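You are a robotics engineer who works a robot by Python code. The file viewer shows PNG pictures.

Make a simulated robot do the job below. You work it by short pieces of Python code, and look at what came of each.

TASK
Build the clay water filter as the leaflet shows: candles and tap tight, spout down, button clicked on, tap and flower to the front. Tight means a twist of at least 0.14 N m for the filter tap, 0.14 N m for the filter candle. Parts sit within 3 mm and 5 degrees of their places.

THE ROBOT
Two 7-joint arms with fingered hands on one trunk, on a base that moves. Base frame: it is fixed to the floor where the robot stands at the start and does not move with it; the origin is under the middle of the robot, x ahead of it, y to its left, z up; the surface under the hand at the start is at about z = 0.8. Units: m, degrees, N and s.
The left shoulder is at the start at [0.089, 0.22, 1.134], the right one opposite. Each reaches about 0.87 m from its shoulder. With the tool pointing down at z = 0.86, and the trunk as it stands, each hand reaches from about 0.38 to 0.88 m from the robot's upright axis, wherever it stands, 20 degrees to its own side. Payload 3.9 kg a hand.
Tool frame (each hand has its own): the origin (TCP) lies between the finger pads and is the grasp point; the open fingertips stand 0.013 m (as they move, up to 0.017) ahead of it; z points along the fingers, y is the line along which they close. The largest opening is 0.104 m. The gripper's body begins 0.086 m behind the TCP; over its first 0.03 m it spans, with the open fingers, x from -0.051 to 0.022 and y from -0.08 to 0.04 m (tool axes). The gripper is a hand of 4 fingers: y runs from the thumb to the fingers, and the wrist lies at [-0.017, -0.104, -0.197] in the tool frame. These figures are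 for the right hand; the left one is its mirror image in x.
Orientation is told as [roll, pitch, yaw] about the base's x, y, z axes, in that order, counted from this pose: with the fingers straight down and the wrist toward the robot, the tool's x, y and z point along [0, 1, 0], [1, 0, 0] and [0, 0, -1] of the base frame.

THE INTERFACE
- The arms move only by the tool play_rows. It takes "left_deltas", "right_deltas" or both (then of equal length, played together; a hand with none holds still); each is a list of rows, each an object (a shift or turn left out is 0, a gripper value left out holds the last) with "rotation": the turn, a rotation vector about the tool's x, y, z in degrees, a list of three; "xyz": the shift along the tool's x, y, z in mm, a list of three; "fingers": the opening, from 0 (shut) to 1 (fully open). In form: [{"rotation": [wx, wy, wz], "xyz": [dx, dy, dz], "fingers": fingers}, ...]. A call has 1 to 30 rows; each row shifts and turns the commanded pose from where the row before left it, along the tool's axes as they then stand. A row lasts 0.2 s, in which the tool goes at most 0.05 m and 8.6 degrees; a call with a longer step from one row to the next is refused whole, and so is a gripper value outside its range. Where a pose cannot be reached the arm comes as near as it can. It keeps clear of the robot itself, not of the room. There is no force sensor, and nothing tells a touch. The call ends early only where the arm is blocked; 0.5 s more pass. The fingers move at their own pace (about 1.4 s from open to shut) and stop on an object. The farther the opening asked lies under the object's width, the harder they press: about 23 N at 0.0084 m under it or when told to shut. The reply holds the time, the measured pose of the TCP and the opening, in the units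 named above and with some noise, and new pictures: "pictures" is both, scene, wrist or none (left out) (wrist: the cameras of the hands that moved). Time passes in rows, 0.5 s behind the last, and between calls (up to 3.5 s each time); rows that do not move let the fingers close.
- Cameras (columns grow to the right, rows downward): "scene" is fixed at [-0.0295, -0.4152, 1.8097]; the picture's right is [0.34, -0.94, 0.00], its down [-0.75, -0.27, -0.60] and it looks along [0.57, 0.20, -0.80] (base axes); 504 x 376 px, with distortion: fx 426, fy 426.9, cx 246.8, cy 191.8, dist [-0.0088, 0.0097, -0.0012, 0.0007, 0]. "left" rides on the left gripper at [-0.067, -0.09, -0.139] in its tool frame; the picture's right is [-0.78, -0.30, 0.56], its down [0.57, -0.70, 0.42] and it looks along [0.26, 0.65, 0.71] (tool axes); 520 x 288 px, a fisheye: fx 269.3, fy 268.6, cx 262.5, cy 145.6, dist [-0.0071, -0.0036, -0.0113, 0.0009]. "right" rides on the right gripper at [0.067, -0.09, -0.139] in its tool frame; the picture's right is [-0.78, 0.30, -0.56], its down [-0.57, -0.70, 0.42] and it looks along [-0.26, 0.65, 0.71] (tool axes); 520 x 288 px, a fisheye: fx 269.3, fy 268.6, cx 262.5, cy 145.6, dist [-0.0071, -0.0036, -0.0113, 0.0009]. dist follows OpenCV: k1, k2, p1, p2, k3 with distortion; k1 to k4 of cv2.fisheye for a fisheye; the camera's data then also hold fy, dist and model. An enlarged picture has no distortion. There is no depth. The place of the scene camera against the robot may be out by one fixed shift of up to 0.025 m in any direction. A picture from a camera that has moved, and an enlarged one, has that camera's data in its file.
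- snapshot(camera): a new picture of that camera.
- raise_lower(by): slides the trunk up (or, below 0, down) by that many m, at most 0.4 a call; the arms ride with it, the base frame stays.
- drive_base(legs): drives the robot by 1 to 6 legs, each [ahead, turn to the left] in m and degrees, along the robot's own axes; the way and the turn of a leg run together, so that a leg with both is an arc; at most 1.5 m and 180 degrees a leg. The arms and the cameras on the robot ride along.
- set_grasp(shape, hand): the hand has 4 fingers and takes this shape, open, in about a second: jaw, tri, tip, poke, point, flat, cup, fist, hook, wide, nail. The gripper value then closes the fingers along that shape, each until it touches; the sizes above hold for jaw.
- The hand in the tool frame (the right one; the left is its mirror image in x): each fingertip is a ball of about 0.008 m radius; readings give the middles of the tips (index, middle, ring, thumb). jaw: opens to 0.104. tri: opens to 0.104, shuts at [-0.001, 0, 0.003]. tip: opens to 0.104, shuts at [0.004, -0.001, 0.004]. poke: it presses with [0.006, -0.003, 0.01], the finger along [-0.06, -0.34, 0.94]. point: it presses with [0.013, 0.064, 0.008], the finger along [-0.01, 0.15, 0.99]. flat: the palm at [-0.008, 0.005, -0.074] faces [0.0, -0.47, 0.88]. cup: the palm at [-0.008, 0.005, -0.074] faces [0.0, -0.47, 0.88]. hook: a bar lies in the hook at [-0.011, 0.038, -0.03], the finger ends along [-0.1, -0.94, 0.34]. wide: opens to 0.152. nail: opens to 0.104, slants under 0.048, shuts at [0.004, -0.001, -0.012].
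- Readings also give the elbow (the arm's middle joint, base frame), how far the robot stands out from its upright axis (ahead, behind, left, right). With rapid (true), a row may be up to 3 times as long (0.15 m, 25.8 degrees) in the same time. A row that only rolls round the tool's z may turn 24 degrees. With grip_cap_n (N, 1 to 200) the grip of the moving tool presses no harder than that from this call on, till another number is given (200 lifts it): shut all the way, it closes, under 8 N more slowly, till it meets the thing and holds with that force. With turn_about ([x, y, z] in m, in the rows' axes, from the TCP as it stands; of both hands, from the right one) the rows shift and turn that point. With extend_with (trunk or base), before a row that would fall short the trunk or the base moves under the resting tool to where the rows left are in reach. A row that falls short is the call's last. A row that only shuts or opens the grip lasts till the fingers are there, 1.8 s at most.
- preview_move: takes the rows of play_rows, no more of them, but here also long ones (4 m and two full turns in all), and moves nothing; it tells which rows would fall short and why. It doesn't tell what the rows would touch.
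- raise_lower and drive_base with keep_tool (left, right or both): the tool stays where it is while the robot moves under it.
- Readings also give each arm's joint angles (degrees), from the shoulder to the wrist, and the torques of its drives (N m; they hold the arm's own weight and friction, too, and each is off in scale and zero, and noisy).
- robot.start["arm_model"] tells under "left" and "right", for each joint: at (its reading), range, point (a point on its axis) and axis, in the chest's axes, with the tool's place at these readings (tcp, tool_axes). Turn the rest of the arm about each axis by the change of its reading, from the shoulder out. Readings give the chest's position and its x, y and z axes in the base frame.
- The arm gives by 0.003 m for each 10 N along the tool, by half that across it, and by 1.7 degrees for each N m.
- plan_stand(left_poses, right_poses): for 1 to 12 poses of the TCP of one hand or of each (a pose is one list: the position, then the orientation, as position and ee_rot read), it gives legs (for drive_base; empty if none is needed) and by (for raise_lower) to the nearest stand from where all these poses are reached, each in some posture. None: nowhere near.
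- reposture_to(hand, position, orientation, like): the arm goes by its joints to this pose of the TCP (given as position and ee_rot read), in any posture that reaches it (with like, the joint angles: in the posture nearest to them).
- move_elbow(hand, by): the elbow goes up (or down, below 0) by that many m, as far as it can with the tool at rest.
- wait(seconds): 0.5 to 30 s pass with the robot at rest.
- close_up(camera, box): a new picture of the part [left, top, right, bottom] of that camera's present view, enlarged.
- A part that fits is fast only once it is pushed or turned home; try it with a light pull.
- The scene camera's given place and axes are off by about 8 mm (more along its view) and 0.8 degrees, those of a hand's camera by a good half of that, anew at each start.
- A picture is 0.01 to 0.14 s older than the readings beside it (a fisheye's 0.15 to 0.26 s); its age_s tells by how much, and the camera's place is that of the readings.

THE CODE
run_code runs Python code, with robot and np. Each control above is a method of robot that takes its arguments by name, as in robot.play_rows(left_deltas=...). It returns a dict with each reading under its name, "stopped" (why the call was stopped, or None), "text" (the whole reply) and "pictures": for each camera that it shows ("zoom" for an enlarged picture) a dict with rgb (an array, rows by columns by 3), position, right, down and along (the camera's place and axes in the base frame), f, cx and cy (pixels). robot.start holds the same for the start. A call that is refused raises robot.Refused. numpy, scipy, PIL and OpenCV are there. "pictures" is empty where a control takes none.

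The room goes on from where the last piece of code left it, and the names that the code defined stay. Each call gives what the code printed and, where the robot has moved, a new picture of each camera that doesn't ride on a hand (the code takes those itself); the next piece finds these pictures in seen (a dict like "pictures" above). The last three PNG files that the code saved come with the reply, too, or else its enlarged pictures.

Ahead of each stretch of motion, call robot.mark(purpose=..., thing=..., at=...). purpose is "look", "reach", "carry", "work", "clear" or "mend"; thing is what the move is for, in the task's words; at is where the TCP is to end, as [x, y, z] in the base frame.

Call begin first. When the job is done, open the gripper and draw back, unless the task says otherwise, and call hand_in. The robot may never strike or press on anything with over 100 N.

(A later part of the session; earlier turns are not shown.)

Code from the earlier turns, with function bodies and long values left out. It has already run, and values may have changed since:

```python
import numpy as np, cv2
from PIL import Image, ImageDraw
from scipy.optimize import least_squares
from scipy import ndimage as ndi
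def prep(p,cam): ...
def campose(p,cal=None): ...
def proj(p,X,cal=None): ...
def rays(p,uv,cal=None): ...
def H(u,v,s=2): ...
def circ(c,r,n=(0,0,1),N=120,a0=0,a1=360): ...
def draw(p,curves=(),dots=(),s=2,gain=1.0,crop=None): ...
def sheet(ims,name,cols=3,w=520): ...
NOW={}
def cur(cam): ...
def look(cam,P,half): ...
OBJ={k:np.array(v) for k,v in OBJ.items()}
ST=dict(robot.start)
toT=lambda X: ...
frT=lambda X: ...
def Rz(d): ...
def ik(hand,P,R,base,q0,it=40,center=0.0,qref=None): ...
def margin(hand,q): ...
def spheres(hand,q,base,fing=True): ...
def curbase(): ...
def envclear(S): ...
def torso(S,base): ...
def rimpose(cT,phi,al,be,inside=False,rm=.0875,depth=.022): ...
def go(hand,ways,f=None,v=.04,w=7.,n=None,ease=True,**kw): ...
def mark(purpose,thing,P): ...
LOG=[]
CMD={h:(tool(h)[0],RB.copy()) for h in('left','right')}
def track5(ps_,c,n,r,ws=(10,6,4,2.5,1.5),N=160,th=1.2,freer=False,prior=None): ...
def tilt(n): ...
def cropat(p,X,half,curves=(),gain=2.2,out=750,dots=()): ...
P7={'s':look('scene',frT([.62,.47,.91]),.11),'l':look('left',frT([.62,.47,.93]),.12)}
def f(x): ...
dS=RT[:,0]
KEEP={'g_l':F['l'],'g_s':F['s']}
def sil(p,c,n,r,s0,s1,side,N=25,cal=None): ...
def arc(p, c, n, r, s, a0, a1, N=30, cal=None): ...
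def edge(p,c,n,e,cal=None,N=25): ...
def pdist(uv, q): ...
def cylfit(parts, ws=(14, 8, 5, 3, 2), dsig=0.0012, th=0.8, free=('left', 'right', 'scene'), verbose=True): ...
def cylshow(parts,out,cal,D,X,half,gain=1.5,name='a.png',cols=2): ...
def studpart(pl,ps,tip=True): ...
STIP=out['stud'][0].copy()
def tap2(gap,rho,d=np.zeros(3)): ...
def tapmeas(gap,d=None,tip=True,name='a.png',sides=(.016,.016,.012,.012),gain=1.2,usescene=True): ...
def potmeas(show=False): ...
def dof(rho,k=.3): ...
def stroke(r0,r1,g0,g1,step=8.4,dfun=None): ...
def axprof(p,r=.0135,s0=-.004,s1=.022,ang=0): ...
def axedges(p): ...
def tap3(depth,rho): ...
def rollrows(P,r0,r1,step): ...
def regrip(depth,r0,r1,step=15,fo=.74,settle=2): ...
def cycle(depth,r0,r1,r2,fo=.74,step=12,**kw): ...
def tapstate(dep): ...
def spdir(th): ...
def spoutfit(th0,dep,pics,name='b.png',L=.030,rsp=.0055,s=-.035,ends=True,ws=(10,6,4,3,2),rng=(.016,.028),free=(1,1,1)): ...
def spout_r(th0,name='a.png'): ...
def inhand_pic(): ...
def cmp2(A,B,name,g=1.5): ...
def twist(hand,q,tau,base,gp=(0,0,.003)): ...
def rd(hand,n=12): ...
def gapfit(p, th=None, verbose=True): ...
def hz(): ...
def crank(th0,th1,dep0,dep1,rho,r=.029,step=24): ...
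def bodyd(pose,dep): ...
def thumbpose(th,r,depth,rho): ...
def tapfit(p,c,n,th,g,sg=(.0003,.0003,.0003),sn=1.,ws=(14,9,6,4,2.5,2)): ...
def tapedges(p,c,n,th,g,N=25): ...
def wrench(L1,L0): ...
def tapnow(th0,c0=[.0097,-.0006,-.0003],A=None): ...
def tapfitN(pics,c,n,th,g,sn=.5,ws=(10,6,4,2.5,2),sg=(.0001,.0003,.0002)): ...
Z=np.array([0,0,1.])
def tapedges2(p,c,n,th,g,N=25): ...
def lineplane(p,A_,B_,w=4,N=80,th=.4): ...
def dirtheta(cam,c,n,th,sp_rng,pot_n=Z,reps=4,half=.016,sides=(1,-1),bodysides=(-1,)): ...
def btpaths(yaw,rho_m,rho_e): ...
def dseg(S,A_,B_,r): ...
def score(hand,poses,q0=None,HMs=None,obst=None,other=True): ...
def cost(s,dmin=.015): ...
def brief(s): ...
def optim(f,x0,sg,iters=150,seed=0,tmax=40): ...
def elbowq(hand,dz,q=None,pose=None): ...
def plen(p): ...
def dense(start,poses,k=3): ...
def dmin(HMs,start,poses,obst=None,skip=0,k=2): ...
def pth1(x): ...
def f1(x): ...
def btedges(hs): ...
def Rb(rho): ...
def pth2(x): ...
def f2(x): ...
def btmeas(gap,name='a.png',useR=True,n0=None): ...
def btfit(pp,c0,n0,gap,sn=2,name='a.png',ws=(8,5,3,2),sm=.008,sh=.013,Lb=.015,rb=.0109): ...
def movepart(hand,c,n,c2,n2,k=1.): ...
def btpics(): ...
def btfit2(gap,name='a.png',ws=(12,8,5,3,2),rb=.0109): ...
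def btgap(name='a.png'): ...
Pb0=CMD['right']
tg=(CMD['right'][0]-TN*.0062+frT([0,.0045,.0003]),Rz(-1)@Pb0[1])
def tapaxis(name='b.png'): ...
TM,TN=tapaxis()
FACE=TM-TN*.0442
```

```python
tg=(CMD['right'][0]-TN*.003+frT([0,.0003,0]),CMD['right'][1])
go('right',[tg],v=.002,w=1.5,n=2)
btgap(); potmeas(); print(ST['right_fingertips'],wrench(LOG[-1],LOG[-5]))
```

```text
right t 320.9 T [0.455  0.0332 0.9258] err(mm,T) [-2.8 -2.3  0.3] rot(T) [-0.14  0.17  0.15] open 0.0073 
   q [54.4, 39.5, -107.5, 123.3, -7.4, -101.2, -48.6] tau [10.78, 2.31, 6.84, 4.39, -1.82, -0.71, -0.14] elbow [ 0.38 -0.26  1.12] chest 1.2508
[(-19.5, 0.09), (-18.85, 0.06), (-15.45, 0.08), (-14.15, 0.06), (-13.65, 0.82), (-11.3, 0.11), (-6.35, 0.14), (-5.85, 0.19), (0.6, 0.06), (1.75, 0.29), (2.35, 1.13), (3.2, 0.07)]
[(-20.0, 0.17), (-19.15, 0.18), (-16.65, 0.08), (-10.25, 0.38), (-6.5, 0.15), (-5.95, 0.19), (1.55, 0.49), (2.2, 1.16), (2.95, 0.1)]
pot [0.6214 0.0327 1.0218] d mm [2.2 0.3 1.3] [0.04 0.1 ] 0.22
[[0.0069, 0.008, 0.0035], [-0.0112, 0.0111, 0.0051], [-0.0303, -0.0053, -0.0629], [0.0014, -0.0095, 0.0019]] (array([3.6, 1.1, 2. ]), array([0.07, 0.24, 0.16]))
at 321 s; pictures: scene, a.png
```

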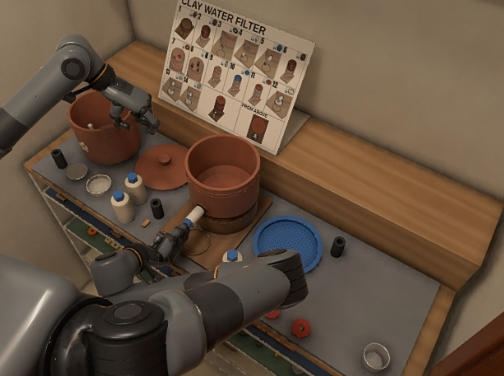

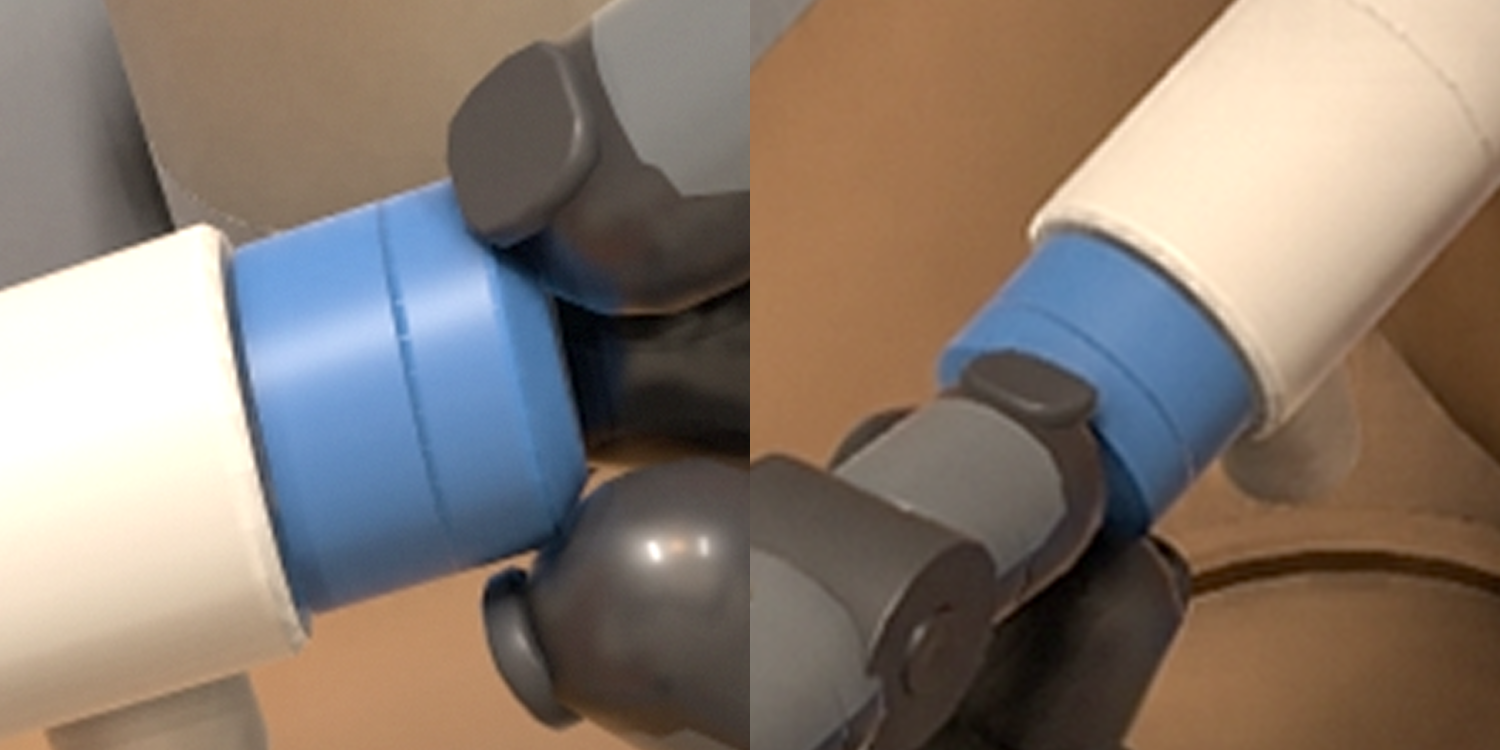

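```python
tg=(CMD['right'][0]-TN*.022,CMD['right'][1])
mark('clear','blue button',tg[0])
go('right',[tg],f=.25,v=.008,n=4)
TM,TN=tapaxis(); FACE=TM-TN*.0442
NOW.pop('scene',None); Pm=FACE-TN*.002; pl,ps=look('left',Pm,.032),look('scene',Pm,.04)
parts={'tap':dict(c=FACE.copy(),n=TN,sp=np.array([.01,2,2]),sn=.3,E=[(pl,[('s',.013,.002,.022,1),('s',.013,.002,.022,-1)]),(ps,[('s',.013,.004,.03,1),('s',.013,.006,.03,-1)])]),
       'bt':dict(c=FACE+TN*.001,n=TN,sp=2,sn=.5,E=[(pl,[('s',.011,-.012,-.002,1),('s',.011,-.012,-.002,-1),('a',.008,-.015,-60,60)]),(ps,[('s',.011,-.012,-.003,1),('s',.011,-.012,-.003,-1),('a',.011,-.013,-60,60)])])}
out,cal,D=cylfit(parts,ws=(14,10,6,4,3,2),dsig=.0015,free=('left','scene')); cylshow(parts,out,cal,D,Pm,.025,1.3,'a.png')
d=out['bt'][0]-out['tap'][0]; n=out['tap'][1]; print('lateral (T)',np.round(toT(d-n*(d@n))*1000,2),'tilt',np.round(np.degrees(toT(np.cross(n,out['bt'][1]))),2))
print(ST['trunk travel left (down, up)'])
UP=OBJ['up_o'][:3]; pu=look('scene',UP-[0,0,.07],.14); draw(pu,[circ(UP,.0917,Z,90)],s=2.5,gain=1.3).save('b.png')
```

```text
right t 322.3 T [0.4337 0.0344 0.9266] err(mm,T) [-2.1 -1.   1.1] rot(T) [-0.24 -0.03  0.23] open 0.0238 
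   q [53.9, 37.5, -109.3, 124.6, -8.1, -104.7, -47.4] tau [8.83, 2.25, 5.35, 4.45, -1.24, -0.68, 0.0] elbow [ 0.38 -0.26  1.12] chest 1.2514
cam [-2.1 -0.2 -6.3 -0.1  0.2  0. ] med res 0.11
tap [0.523  0.0335 0.9296] [ 1.     -0.0025 -0.0002]
cam [ 0.2 -0.1 -2.6  0.7 -0.4 -0. ] med res 0.18
tap [0.4787 0.0339 0.9288] [ 1.     -0.0043  0.0014]
bt [0.4766 0.0341 0.9293] [0.9996 0.0128 0.0251]
lateral (T) [0.   0.21 0.41] tilt [-0.01 -1.36  0.98]
[-0.705, 0.235]
at 322 s; pictures: scene, a.png, b.png
```

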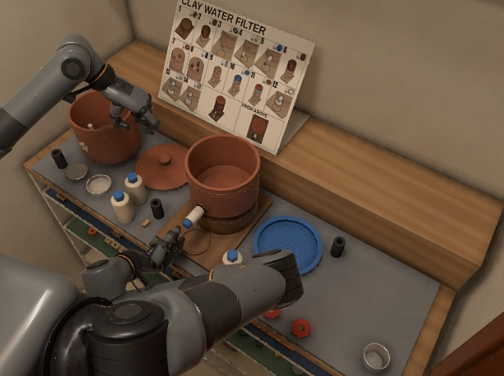

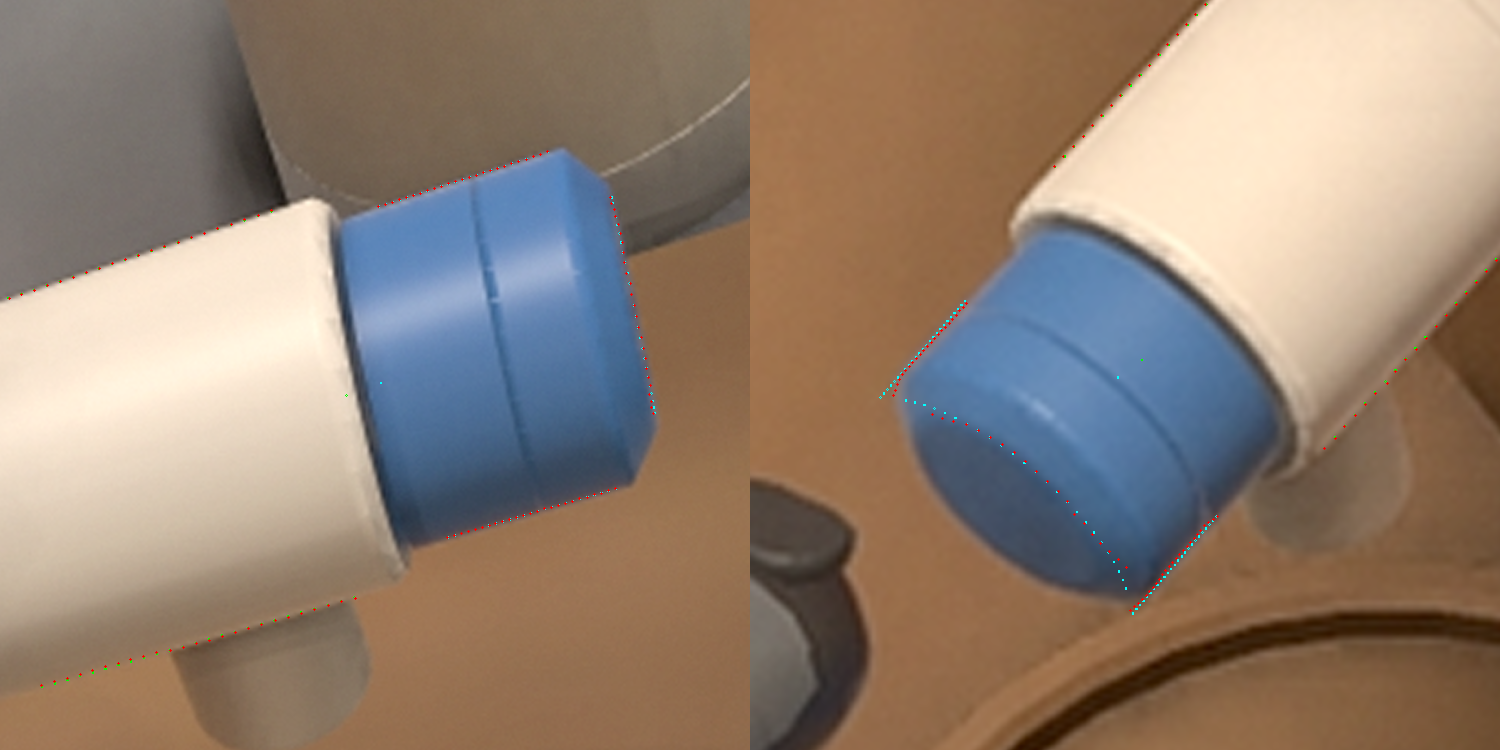

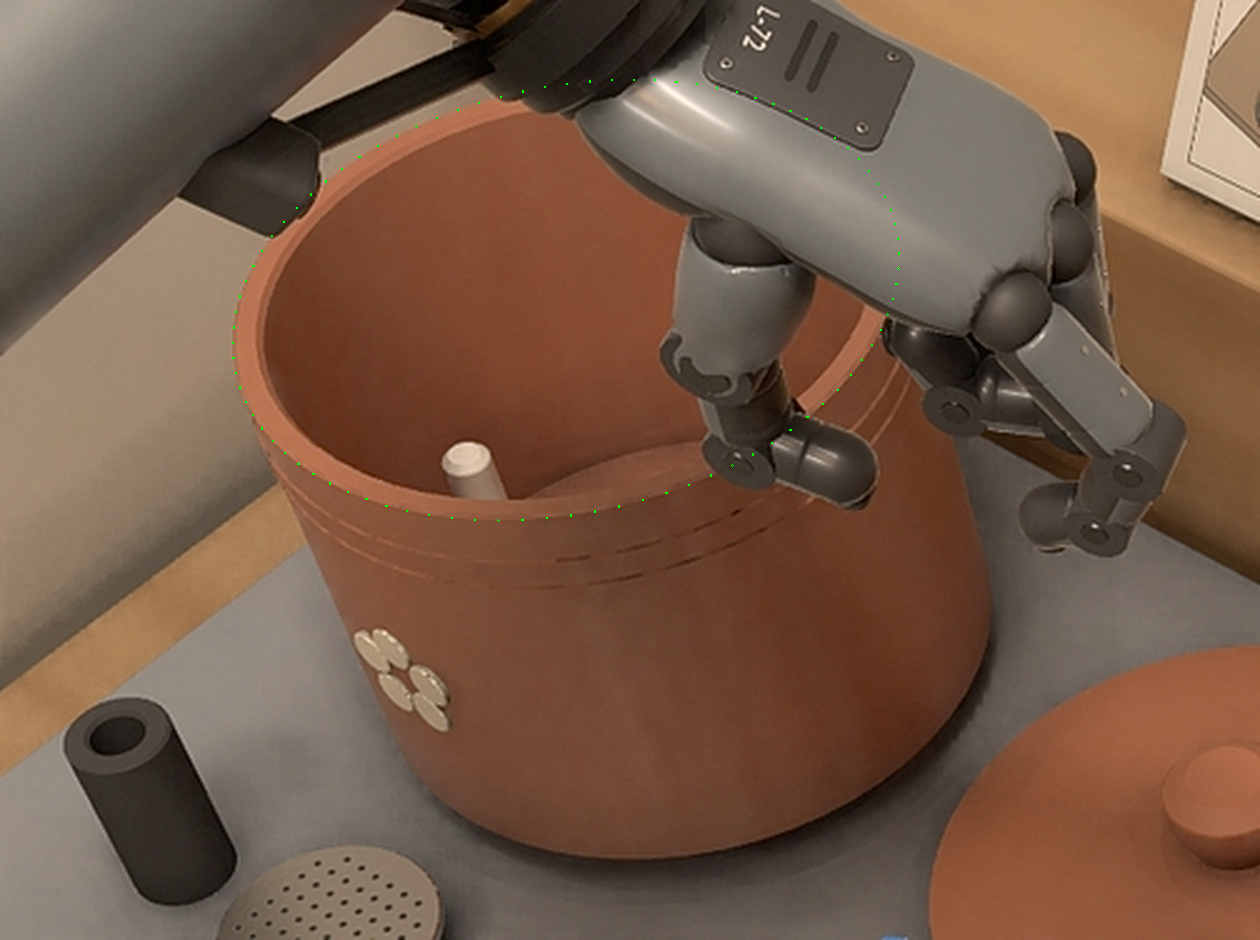

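```python
pr=look('right',UP-[0,0,.09],.16); draw(pr,[],s=2,gain=1.3).save('a.png')
draw(P7['l'],[],s=2,gain=1.2).save('b.png')
z=robot.close_up(camera='scene',box=[155,40,255,115])['pictures']['zoom']
Image.fromarray(z['rgb']).resize((1512,1128),Image.LANCZOS).save('c.png')
print(P7.keys(), toT(campose(P7['l'])[0]))
```

```text
dict_keys(['s', 'l']) [0.4229 0.1488 1.3956]
at 322 s; pictures: a.png, b.png, c.png
```

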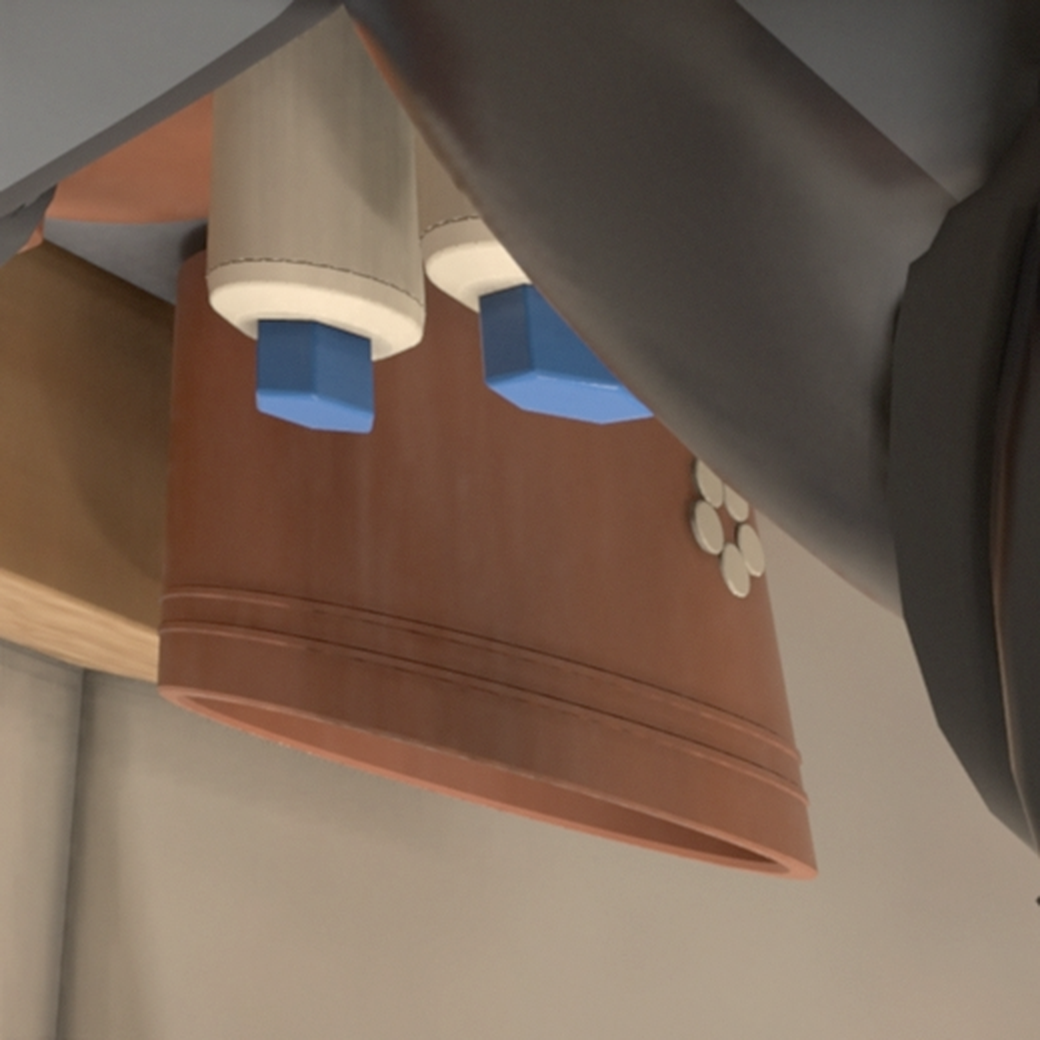

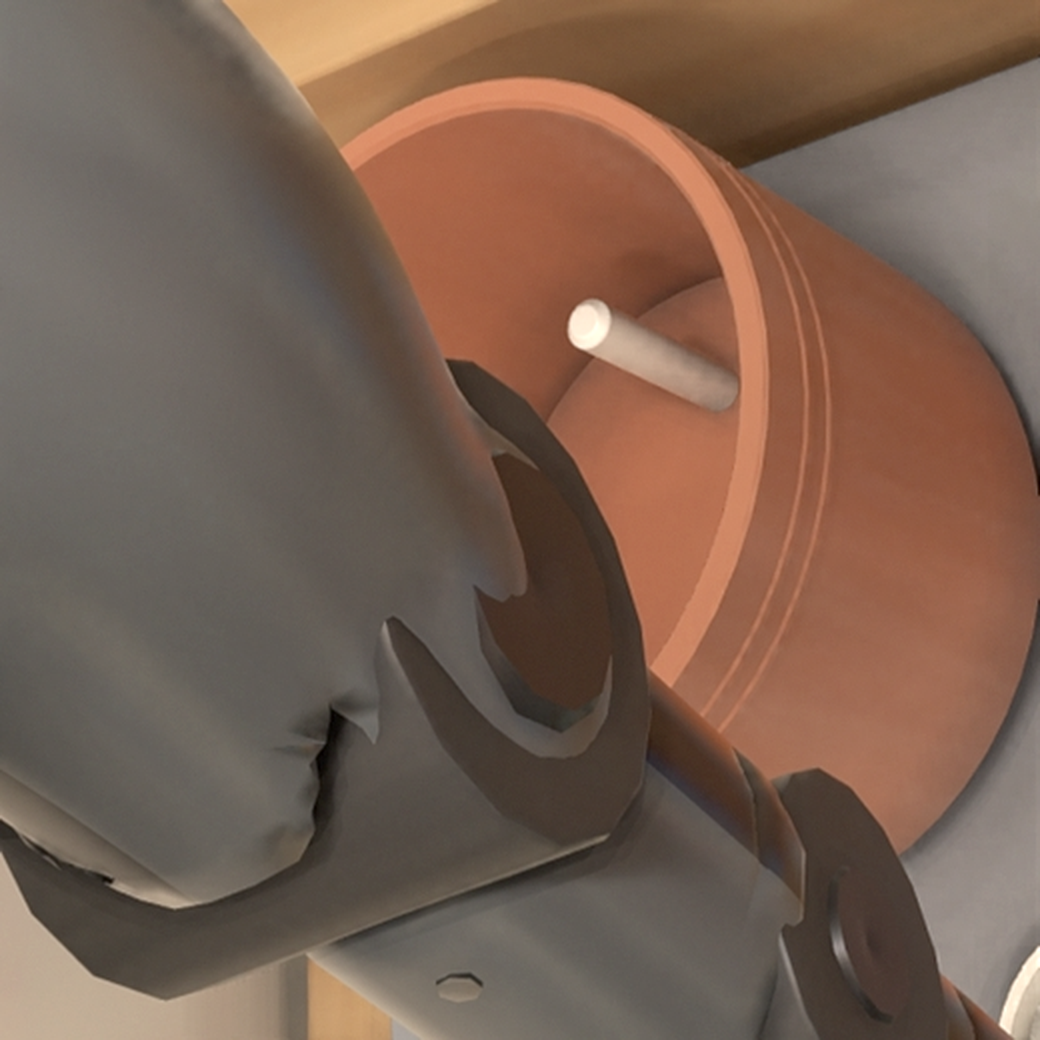

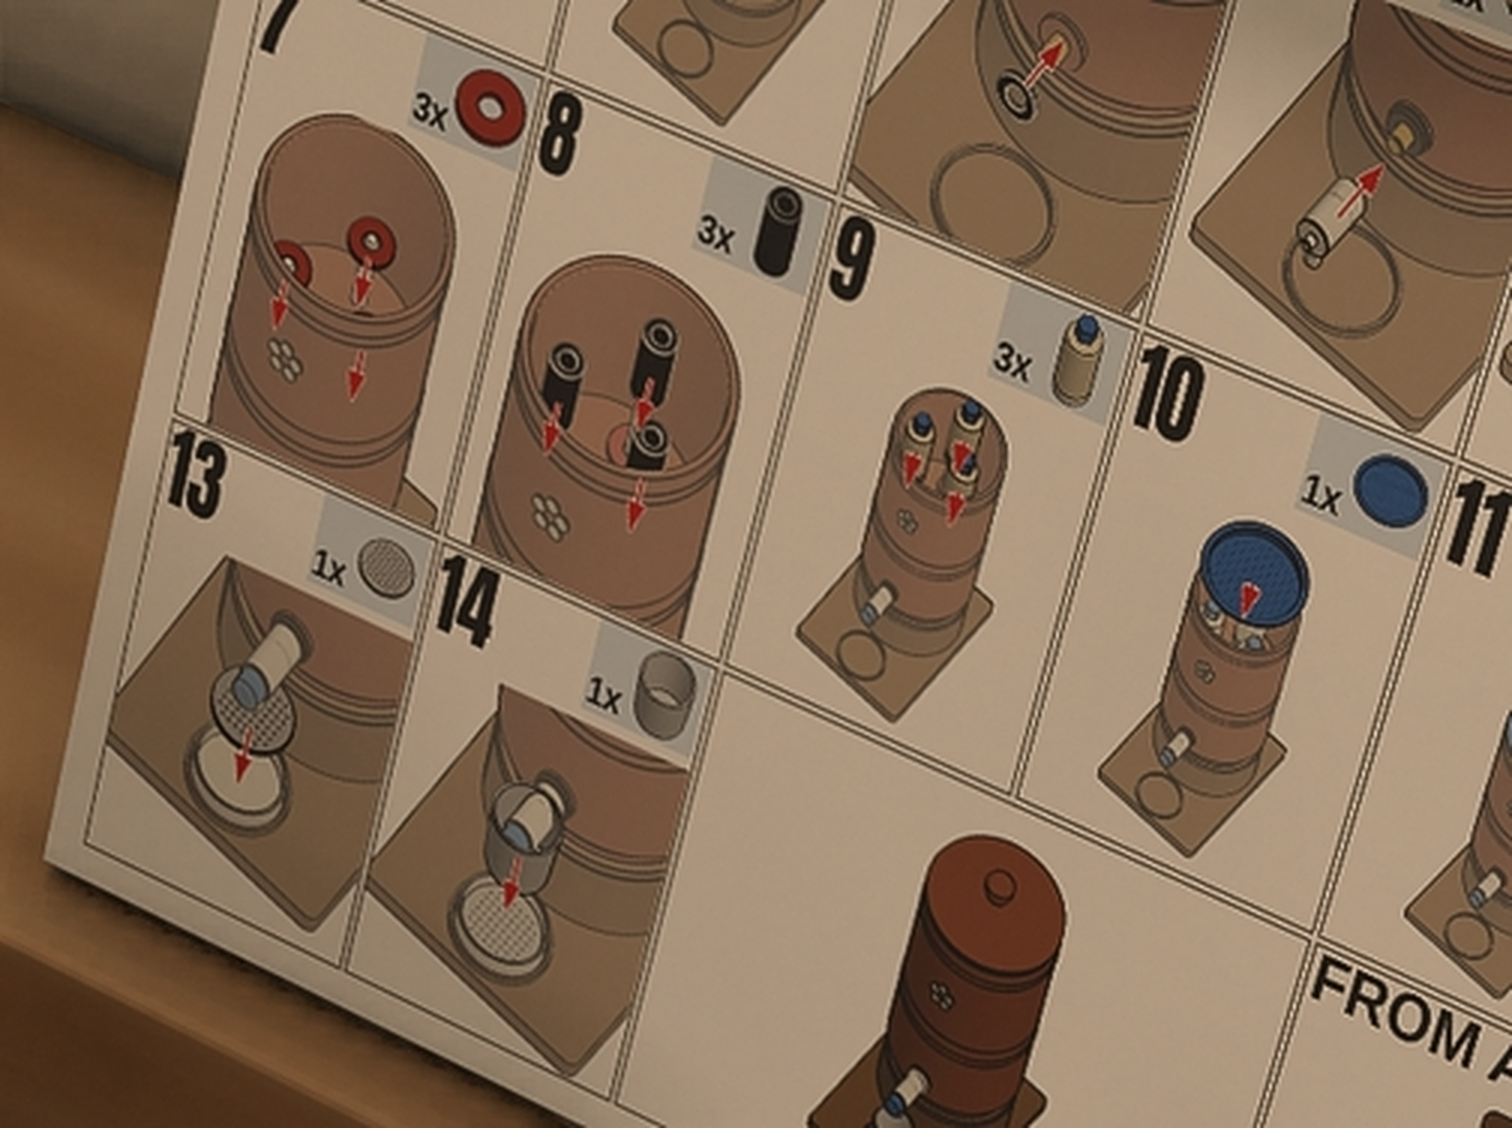

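```python
def oncyl(p,uv,c,r,n=Z):
    o,d=rays(p,uv); w=o-c; w=w-n*(w@n); dd=d-n*(d@n); A_=dd@dd;B_=2*w@dd;C_=w@w-r*r; t=(-B_-np.sqrt(B_*B_-4*A_*C_))/(2*A_); X=o+d*t; x=toT(X-c)
    return np.round([np.degrees(np.arctan2(x[1],x[0]))%360,x[2]],4)
pp=look('scene',UP,.11)
cU,nU,rU,e,ol=track5([pp,P7['s']],UP,Z,.0917,ws=(4,2.5,1.5),prior=np.array([100,100,100,.5,.5,1])); print(toT(cU),tilt(nU),e)
F=np.array([oncyl(pu,H(u,v,2.5),UP,.0935) for u,v in [(371,651),(391,648),(430,686),(432,712),(396,692)]]); print(F,F.mean(0))
F2=np.array([oncyl(pr,H(u,v,2),UP,.0935) for u,v in [(709,481),(736,500),(708,527),(750,549),(736,570)]]); print(F2,F2.mean(0))
az=F.mean(0)[0]
def postfit(x):
    P_=lambda k,z:UP+frT([x[0]*np.cos(np.radians(x[3]+120*k)),x[0]*np.sin(np.radians(x[3]+120*k)),z])
    return np.r_[proj(pu,P_(1,x[1]))-H(467,456,2.5),proj(P7['l'],P_(0,x[1]))-H(587,326),proj(P7['l'],P_(0,x[2]))-H(718,392)]
s=least_squares(postfit,[.045,-.05,-.13,az-180],x_scale=[.01,.01,.01,5]); print(s.x,s.fun)
```

```text
[0.6211 0.4729 0.9651] [ 0.1  -0.06] 0.11441082052440325
[[173.4466  -0.0727]
 [181.324   -0.0634]
 [187.8885  -0.0733]
 [185.3987  -0.0861]
 [176.4035  -0.0864]] [180.8923  -0.0764]
[[180.929   -0.0914]
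 [169.9854  -0.0909]
 [183.7026  -0.0776]
 [165.7208  -0.0791]
 [175.9651  -0.0695]] [175.2606  -0.0817]
[ 0.0492 -0.0693 -0.1373 -1.528 ] [ 0.9063  0.3077 -0.5527 -0.1441  0.2853 -0.5813]
at 322 s; pictures: 919_zoom.png
```

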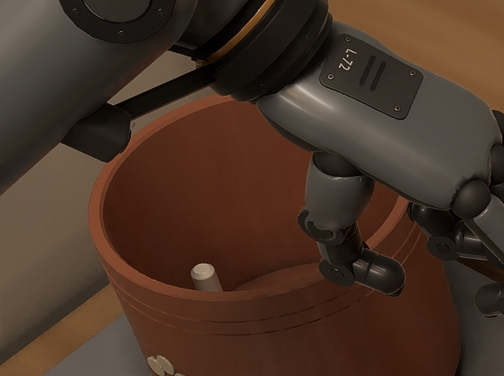

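```python
PC=frT([.6213,.0332,0]); ZR=1.16
def bestik(hand,P_,R_,zc,nst=5,seed=0):
    b=curbase().copy(); b[3]=zc; rng=np.random.default_rng(seed); best=(-99,None)
    base0={'right':[[-5,67,-7,112,98,-71,-68],[50,60,-40,90,80,-80,0],[60,80,-60,80,100,-70,60]],'left':[[46,36,-23,98,76,-89,-28],[50,70,-40,90,90,-80,30],[20,70,-20,90,100,-70,-70]]}[hand]
    for q0 in base0:
        q,e=ik(hand,P_,R_,b,np.array(q0,float),it=40)
        if e>.001: continue
        for k in range(4): q,e=ik(hand,P_,R_,b,q,it=10,center=.25)
        S=spheres(hand,q,b); m=margin(hand,q) if (e<.001 and envclear(S)>.015 and torso(S,b)>.02) else -1
        if m>best[0]: best=(m,q)
    return best
cT=toT(UP); 
for zc in (1.25,1.33,1.40):
    print('zc',zc)
    for phi in (-180,-150,-120,-90,-60,-30,0,30,60,90,120,150):
        m=[bestik('left',*rimpose(c,phi,19,0,True,.0875,.047),zc)[0] for c in (cT,cT+[0,0,.23],[.6213,.033,1.19],[.6213,.033,1.16])]
        print('  ',phi,np.round(m))
```

```text
zc 1.25
   -180 [ 6.  6. 12. 15.]
   -150 [23.  8. 16. 19.]
   -120 [26. 12. 20. 23.]
   -90 [ 19.  14. -99. -99.]
   -60 [-99 -99 -99 -99]
   -30 [-99 -99 -99 -99]
   0 [-99 -99 -99 -99]
   30 [-99 -99 -99 -99]
   60 [-99. -99.  21.  23.]
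   90 [-99. -99.  19.  21.]
   120 [26. 15.  6.  5.]
   150 [13. 13.  9. 12.]
zc 1.33
   -180 [13.  7. 18. 20.]
   -150 [27. 14. 22. 24.]
   -120 [30. 17. 23. 22.]
   -90 [-99.  21. -99. -99.]
   -60 [-99 -99 -99 -99]
   -30 [-99 -99 -99 -99]
   0 [-99 -99 -99 -99]
   30 [-99. -99.  20.  18.]
   60 [-99. -99.  25.  26.]
   90 [-99.  26.  23.  23.]
   120 [-99.  18. -99. -99.]
   150 [21. 13. 15. 17.]
zc 1.4
   -180 [ 2. 13. 22. 24.]
   -150 [-99.  18.  26.  28.]
   -120 [-99.  22.  19.  17.]
   -90 [-99.  26. -99. -99.]
   -60 [-99 -99 -99 -99]
   -30 [-99 -99 -99 -99]
   0 [-99 -99 -99 -99]
   30 [-99 -99 -99 -99]
   60 [-99. -99.  28.  30.]
   90 [-99.  25.  22.  21.]
   120 [-99.  22. -99. -99.]
   150 [-99.  11.  20.  21.]
at 322 s; pictures: none, as the robot has not moved
```

View /workdir/runs/start0/leaf.png

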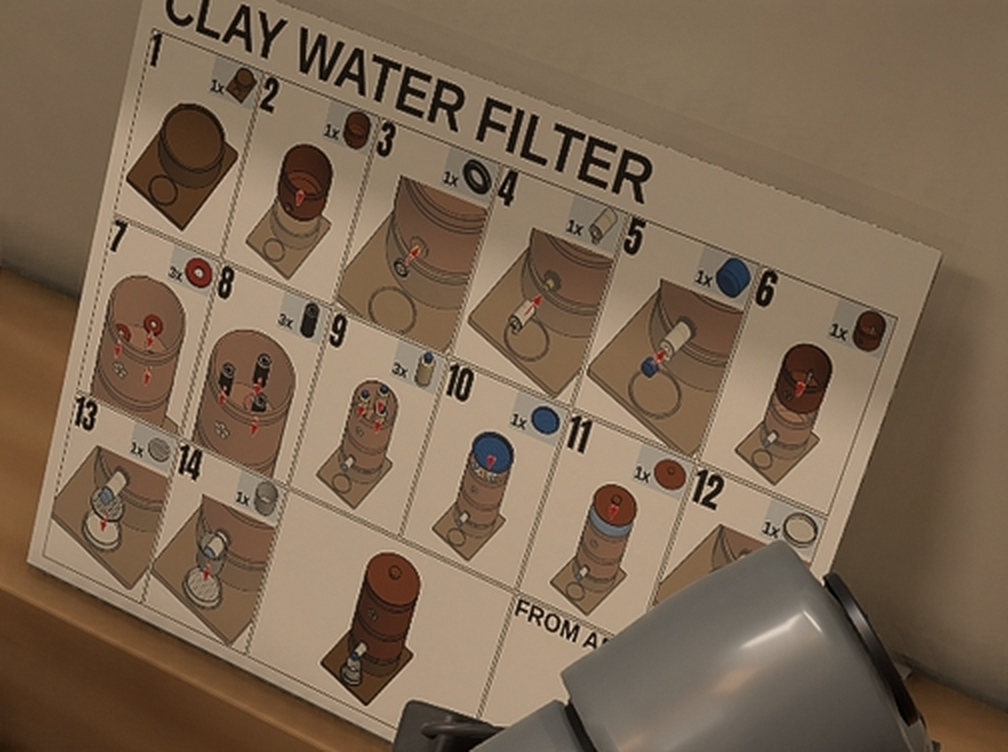

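```python
import os
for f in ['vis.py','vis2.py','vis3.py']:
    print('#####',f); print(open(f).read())
NOW.pop('scene',None)
p=cur('scene'); sheet([draw(p,s=2)],'a.png',1,1008)
print(pics if False else sorted(os.listdir('pics'))[-5:], list(KEEP), list(OBJ))
```

```text
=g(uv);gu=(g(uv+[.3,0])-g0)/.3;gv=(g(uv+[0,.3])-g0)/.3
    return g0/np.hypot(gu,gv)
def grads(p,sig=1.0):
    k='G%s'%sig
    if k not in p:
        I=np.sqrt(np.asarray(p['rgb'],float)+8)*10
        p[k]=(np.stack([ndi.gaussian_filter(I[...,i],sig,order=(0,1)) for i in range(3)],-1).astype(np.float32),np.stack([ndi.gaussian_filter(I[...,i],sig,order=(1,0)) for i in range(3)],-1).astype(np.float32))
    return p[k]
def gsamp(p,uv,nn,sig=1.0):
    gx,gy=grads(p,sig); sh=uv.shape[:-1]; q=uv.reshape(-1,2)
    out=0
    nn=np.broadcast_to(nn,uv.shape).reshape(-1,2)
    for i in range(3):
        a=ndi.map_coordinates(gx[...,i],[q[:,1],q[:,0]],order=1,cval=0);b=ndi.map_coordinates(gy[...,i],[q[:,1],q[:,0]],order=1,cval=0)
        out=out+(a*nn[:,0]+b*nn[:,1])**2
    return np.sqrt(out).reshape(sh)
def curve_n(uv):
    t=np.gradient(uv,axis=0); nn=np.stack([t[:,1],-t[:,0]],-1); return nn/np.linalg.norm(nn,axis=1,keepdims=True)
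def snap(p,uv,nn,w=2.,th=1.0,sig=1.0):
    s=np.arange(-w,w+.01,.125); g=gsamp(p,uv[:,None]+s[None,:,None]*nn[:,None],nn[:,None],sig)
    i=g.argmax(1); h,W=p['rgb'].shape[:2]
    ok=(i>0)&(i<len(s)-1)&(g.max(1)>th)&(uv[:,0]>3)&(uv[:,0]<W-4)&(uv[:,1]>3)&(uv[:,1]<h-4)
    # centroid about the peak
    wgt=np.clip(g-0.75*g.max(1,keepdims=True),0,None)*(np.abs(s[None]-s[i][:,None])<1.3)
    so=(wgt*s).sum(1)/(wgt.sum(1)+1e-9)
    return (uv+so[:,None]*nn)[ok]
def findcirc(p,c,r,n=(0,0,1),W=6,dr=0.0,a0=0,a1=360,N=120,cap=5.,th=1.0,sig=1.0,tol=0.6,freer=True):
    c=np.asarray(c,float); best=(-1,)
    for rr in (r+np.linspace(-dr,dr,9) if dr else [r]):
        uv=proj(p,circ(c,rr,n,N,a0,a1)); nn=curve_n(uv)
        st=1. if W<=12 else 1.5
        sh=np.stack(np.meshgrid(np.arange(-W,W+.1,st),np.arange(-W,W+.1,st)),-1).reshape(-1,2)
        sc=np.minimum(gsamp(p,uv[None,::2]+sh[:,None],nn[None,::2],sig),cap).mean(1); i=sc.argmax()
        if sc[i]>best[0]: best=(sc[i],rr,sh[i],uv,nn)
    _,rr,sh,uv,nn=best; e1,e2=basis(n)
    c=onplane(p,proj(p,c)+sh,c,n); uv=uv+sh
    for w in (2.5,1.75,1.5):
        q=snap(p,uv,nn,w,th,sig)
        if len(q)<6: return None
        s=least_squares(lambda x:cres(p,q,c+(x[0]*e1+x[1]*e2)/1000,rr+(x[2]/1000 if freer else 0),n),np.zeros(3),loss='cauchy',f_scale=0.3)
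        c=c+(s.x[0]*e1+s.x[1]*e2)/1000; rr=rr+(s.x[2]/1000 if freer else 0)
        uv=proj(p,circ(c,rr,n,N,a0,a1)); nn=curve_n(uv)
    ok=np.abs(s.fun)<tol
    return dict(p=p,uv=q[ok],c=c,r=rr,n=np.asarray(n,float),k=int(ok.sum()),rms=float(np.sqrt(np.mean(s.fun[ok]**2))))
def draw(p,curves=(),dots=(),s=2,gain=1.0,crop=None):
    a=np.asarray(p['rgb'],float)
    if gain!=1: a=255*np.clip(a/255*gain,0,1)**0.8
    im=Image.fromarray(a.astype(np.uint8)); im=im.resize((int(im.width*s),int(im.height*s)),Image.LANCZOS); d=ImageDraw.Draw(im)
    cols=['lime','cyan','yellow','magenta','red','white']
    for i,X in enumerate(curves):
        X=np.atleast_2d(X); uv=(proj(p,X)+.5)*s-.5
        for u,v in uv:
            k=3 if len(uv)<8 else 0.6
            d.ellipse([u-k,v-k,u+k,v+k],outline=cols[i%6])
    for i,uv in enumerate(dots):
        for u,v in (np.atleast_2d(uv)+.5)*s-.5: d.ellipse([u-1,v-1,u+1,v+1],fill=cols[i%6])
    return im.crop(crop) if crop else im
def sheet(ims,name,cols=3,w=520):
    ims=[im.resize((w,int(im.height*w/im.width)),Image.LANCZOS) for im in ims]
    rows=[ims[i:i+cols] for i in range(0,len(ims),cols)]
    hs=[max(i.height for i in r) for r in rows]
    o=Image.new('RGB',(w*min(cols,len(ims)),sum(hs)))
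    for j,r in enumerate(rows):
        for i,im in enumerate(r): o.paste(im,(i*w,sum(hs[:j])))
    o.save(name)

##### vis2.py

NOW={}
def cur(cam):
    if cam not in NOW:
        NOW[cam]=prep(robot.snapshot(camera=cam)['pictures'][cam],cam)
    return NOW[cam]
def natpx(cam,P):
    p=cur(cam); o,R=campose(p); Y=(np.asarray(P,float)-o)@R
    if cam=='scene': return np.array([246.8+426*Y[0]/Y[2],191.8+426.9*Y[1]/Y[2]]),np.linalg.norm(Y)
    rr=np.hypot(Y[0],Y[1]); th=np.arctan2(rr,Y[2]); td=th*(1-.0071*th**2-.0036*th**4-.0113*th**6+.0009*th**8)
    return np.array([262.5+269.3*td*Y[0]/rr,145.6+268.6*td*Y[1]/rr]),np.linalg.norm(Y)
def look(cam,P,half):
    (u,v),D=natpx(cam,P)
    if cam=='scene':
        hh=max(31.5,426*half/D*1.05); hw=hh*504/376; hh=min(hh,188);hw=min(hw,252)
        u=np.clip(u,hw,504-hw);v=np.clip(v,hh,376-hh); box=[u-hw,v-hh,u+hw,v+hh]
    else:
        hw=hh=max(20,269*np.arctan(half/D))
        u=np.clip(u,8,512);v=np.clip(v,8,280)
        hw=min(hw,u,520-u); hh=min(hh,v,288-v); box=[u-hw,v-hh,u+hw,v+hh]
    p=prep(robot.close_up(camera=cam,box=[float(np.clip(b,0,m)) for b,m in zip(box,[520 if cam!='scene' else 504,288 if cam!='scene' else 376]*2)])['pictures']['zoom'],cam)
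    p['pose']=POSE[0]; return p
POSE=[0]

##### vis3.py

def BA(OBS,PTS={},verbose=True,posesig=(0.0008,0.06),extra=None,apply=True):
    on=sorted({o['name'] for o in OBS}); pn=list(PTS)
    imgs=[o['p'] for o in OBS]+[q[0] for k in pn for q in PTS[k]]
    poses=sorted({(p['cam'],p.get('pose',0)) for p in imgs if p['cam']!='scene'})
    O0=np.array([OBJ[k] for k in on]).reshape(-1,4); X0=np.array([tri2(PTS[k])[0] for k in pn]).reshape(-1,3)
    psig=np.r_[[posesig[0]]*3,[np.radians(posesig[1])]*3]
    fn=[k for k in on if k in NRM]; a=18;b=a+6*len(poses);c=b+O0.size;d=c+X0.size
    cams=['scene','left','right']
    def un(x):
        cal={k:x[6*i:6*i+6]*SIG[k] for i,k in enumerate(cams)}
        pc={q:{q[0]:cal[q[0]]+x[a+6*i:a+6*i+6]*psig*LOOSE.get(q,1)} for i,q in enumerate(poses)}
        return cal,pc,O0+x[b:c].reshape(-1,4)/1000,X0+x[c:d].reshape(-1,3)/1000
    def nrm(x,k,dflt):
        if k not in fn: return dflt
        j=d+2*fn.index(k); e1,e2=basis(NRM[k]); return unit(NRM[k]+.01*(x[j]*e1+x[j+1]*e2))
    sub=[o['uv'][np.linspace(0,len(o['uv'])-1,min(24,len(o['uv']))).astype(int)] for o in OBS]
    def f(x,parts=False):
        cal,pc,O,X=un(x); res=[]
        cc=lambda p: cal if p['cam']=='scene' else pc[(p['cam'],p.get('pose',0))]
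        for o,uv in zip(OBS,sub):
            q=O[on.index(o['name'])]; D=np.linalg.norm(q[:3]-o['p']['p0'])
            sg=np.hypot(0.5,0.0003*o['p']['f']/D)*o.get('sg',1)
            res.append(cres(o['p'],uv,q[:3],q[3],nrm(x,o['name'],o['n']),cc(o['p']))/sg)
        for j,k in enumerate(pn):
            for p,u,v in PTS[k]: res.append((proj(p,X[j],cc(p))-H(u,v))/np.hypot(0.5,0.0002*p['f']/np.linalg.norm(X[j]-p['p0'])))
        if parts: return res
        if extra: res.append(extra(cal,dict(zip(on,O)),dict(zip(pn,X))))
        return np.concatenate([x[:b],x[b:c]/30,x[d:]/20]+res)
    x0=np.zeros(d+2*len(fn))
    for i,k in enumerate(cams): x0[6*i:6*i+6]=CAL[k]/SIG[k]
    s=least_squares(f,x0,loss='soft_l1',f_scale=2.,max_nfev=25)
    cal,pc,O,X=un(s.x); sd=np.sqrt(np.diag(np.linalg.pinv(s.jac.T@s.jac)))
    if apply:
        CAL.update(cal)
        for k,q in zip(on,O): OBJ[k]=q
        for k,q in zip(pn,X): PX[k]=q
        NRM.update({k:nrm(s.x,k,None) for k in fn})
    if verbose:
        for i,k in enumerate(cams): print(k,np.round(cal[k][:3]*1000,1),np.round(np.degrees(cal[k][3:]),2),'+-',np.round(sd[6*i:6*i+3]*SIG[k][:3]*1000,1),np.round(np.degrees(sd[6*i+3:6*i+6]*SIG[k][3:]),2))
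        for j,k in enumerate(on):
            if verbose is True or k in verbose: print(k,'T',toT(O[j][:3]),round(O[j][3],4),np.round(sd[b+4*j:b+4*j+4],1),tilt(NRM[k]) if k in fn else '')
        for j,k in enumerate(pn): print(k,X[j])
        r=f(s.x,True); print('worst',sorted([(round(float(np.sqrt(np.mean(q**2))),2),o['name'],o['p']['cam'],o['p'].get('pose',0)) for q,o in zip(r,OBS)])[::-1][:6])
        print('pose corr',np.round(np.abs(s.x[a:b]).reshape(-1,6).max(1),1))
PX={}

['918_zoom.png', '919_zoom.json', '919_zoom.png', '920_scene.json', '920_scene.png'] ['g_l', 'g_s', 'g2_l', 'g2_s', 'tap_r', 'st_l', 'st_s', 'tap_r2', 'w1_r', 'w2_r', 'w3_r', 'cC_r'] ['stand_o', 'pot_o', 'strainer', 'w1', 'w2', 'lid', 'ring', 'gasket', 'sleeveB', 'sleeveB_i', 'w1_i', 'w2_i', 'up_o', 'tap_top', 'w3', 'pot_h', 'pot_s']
at 322 s; pictures: a.png
```

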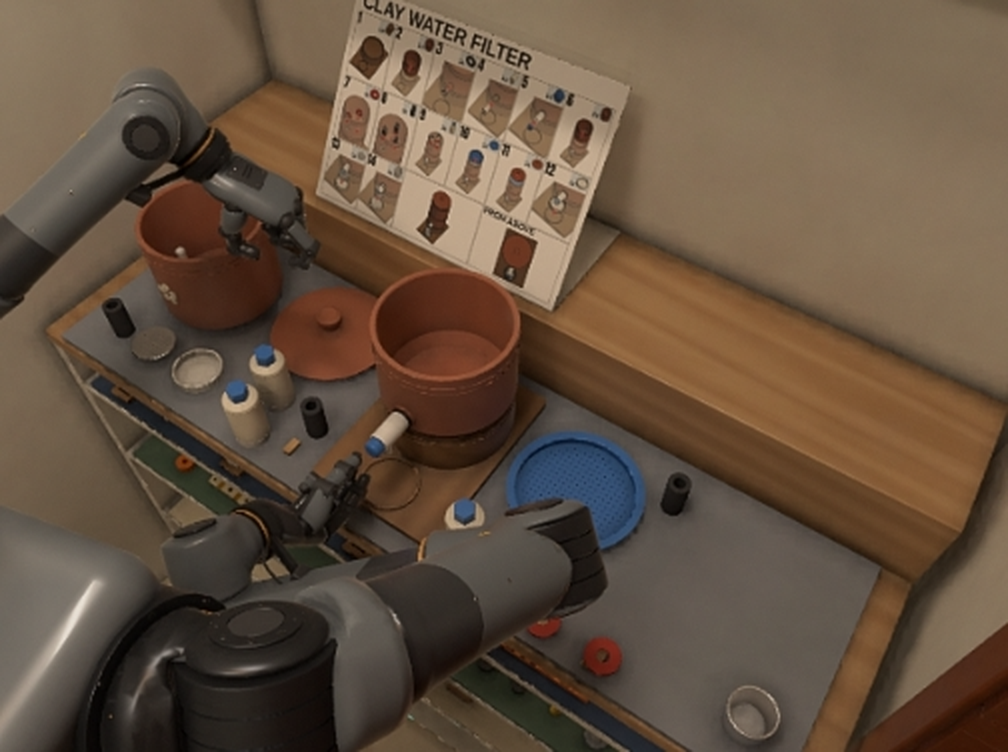

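```python
def zoomsc(box,gain=1.3):
    p=prep(robot.close_up(camera='scene',box=box)['pictures']['zoom'],'scene'); return draw(p,s=1.5,gain=gain)
ims=[zoomsc([163,40,227,88]),zoomsc([200,50,264,98]),zoomsc([246,50,310,98]),zoomsc([158,66,222,114])]
sheet(ims,'a.png',2,756)
ims=[zoomsc([185,82,249,130]),zoomsc([228,100,292,148]),zoomsc([240,76,304,124]),zoomsc([60,85,160,165])]
sheet(ims,'b.png',2,756)
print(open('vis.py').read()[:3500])
```

```text
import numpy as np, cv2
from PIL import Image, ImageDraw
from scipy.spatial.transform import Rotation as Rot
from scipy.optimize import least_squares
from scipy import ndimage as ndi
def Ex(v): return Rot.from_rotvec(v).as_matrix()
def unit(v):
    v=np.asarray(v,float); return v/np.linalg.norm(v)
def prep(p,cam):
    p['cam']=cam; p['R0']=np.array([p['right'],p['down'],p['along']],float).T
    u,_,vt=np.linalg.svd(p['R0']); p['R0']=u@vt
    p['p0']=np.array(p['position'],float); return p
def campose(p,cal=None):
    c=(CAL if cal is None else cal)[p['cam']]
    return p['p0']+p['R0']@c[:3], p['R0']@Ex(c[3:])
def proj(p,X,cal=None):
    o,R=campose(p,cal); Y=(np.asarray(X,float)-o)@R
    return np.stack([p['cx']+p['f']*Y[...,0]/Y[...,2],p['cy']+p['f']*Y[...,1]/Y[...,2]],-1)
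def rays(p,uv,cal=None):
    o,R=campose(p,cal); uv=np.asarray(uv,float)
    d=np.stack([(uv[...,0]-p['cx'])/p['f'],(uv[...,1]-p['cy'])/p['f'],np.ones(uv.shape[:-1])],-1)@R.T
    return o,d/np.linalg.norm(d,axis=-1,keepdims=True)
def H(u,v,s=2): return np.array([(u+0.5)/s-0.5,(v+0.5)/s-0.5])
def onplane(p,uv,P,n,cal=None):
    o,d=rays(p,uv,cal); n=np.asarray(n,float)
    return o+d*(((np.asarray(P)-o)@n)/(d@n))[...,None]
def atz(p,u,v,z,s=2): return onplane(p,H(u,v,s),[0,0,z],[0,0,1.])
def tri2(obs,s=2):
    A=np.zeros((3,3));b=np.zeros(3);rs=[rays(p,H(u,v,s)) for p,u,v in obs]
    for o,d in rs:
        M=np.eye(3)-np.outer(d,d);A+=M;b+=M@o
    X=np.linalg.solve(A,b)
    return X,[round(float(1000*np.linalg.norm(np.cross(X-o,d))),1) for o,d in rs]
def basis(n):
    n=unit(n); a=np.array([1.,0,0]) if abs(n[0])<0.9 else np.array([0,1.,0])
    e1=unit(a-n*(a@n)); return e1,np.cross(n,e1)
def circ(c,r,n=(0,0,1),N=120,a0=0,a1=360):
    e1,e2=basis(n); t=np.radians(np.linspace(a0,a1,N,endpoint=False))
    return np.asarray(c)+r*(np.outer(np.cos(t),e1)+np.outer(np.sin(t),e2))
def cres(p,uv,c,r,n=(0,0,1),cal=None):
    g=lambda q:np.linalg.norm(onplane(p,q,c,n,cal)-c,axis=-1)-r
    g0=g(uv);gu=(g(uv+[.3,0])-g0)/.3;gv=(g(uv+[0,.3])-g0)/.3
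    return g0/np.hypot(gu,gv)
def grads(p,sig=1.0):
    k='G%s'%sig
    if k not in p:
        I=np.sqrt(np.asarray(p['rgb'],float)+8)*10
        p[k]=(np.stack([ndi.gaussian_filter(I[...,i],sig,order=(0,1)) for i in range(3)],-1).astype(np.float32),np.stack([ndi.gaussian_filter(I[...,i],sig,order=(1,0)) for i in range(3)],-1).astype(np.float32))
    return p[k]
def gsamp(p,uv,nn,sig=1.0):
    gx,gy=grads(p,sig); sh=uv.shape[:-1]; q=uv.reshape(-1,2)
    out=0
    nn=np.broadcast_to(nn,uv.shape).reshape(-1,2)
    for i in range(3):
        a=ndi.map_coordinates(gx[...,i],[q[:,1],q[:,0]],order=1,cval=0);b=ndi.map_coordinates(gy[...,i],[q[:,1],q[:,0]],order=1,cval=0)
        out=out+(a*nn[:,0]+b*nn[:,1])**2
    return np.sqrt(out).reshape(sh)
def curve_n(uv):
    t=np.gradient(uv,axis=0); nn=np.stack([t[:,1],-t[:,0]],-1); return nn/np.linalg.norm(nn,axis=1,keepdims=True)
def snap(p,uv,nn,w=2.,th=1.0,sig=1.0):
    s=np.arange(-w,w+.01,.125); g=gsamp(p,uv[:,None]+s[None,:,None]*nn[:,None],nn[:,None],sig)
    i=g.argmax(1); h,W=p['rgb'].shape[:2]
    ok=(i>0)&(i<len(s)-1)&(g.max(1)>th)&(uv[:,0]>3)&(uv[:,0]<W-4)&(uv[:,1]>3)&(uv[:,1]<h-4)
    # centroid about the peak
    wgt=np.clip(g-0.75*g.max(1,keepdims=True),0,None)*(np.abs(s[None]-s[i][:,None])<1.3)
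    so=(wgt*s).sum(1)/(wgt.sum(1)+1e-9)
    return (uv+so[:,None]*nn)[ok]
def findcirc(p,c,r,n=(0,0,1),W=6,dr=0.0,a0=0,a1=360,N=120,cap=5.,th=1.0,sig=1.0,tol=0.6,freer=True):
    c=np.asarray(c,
at 322 s; pictures: a.png, b.png
```

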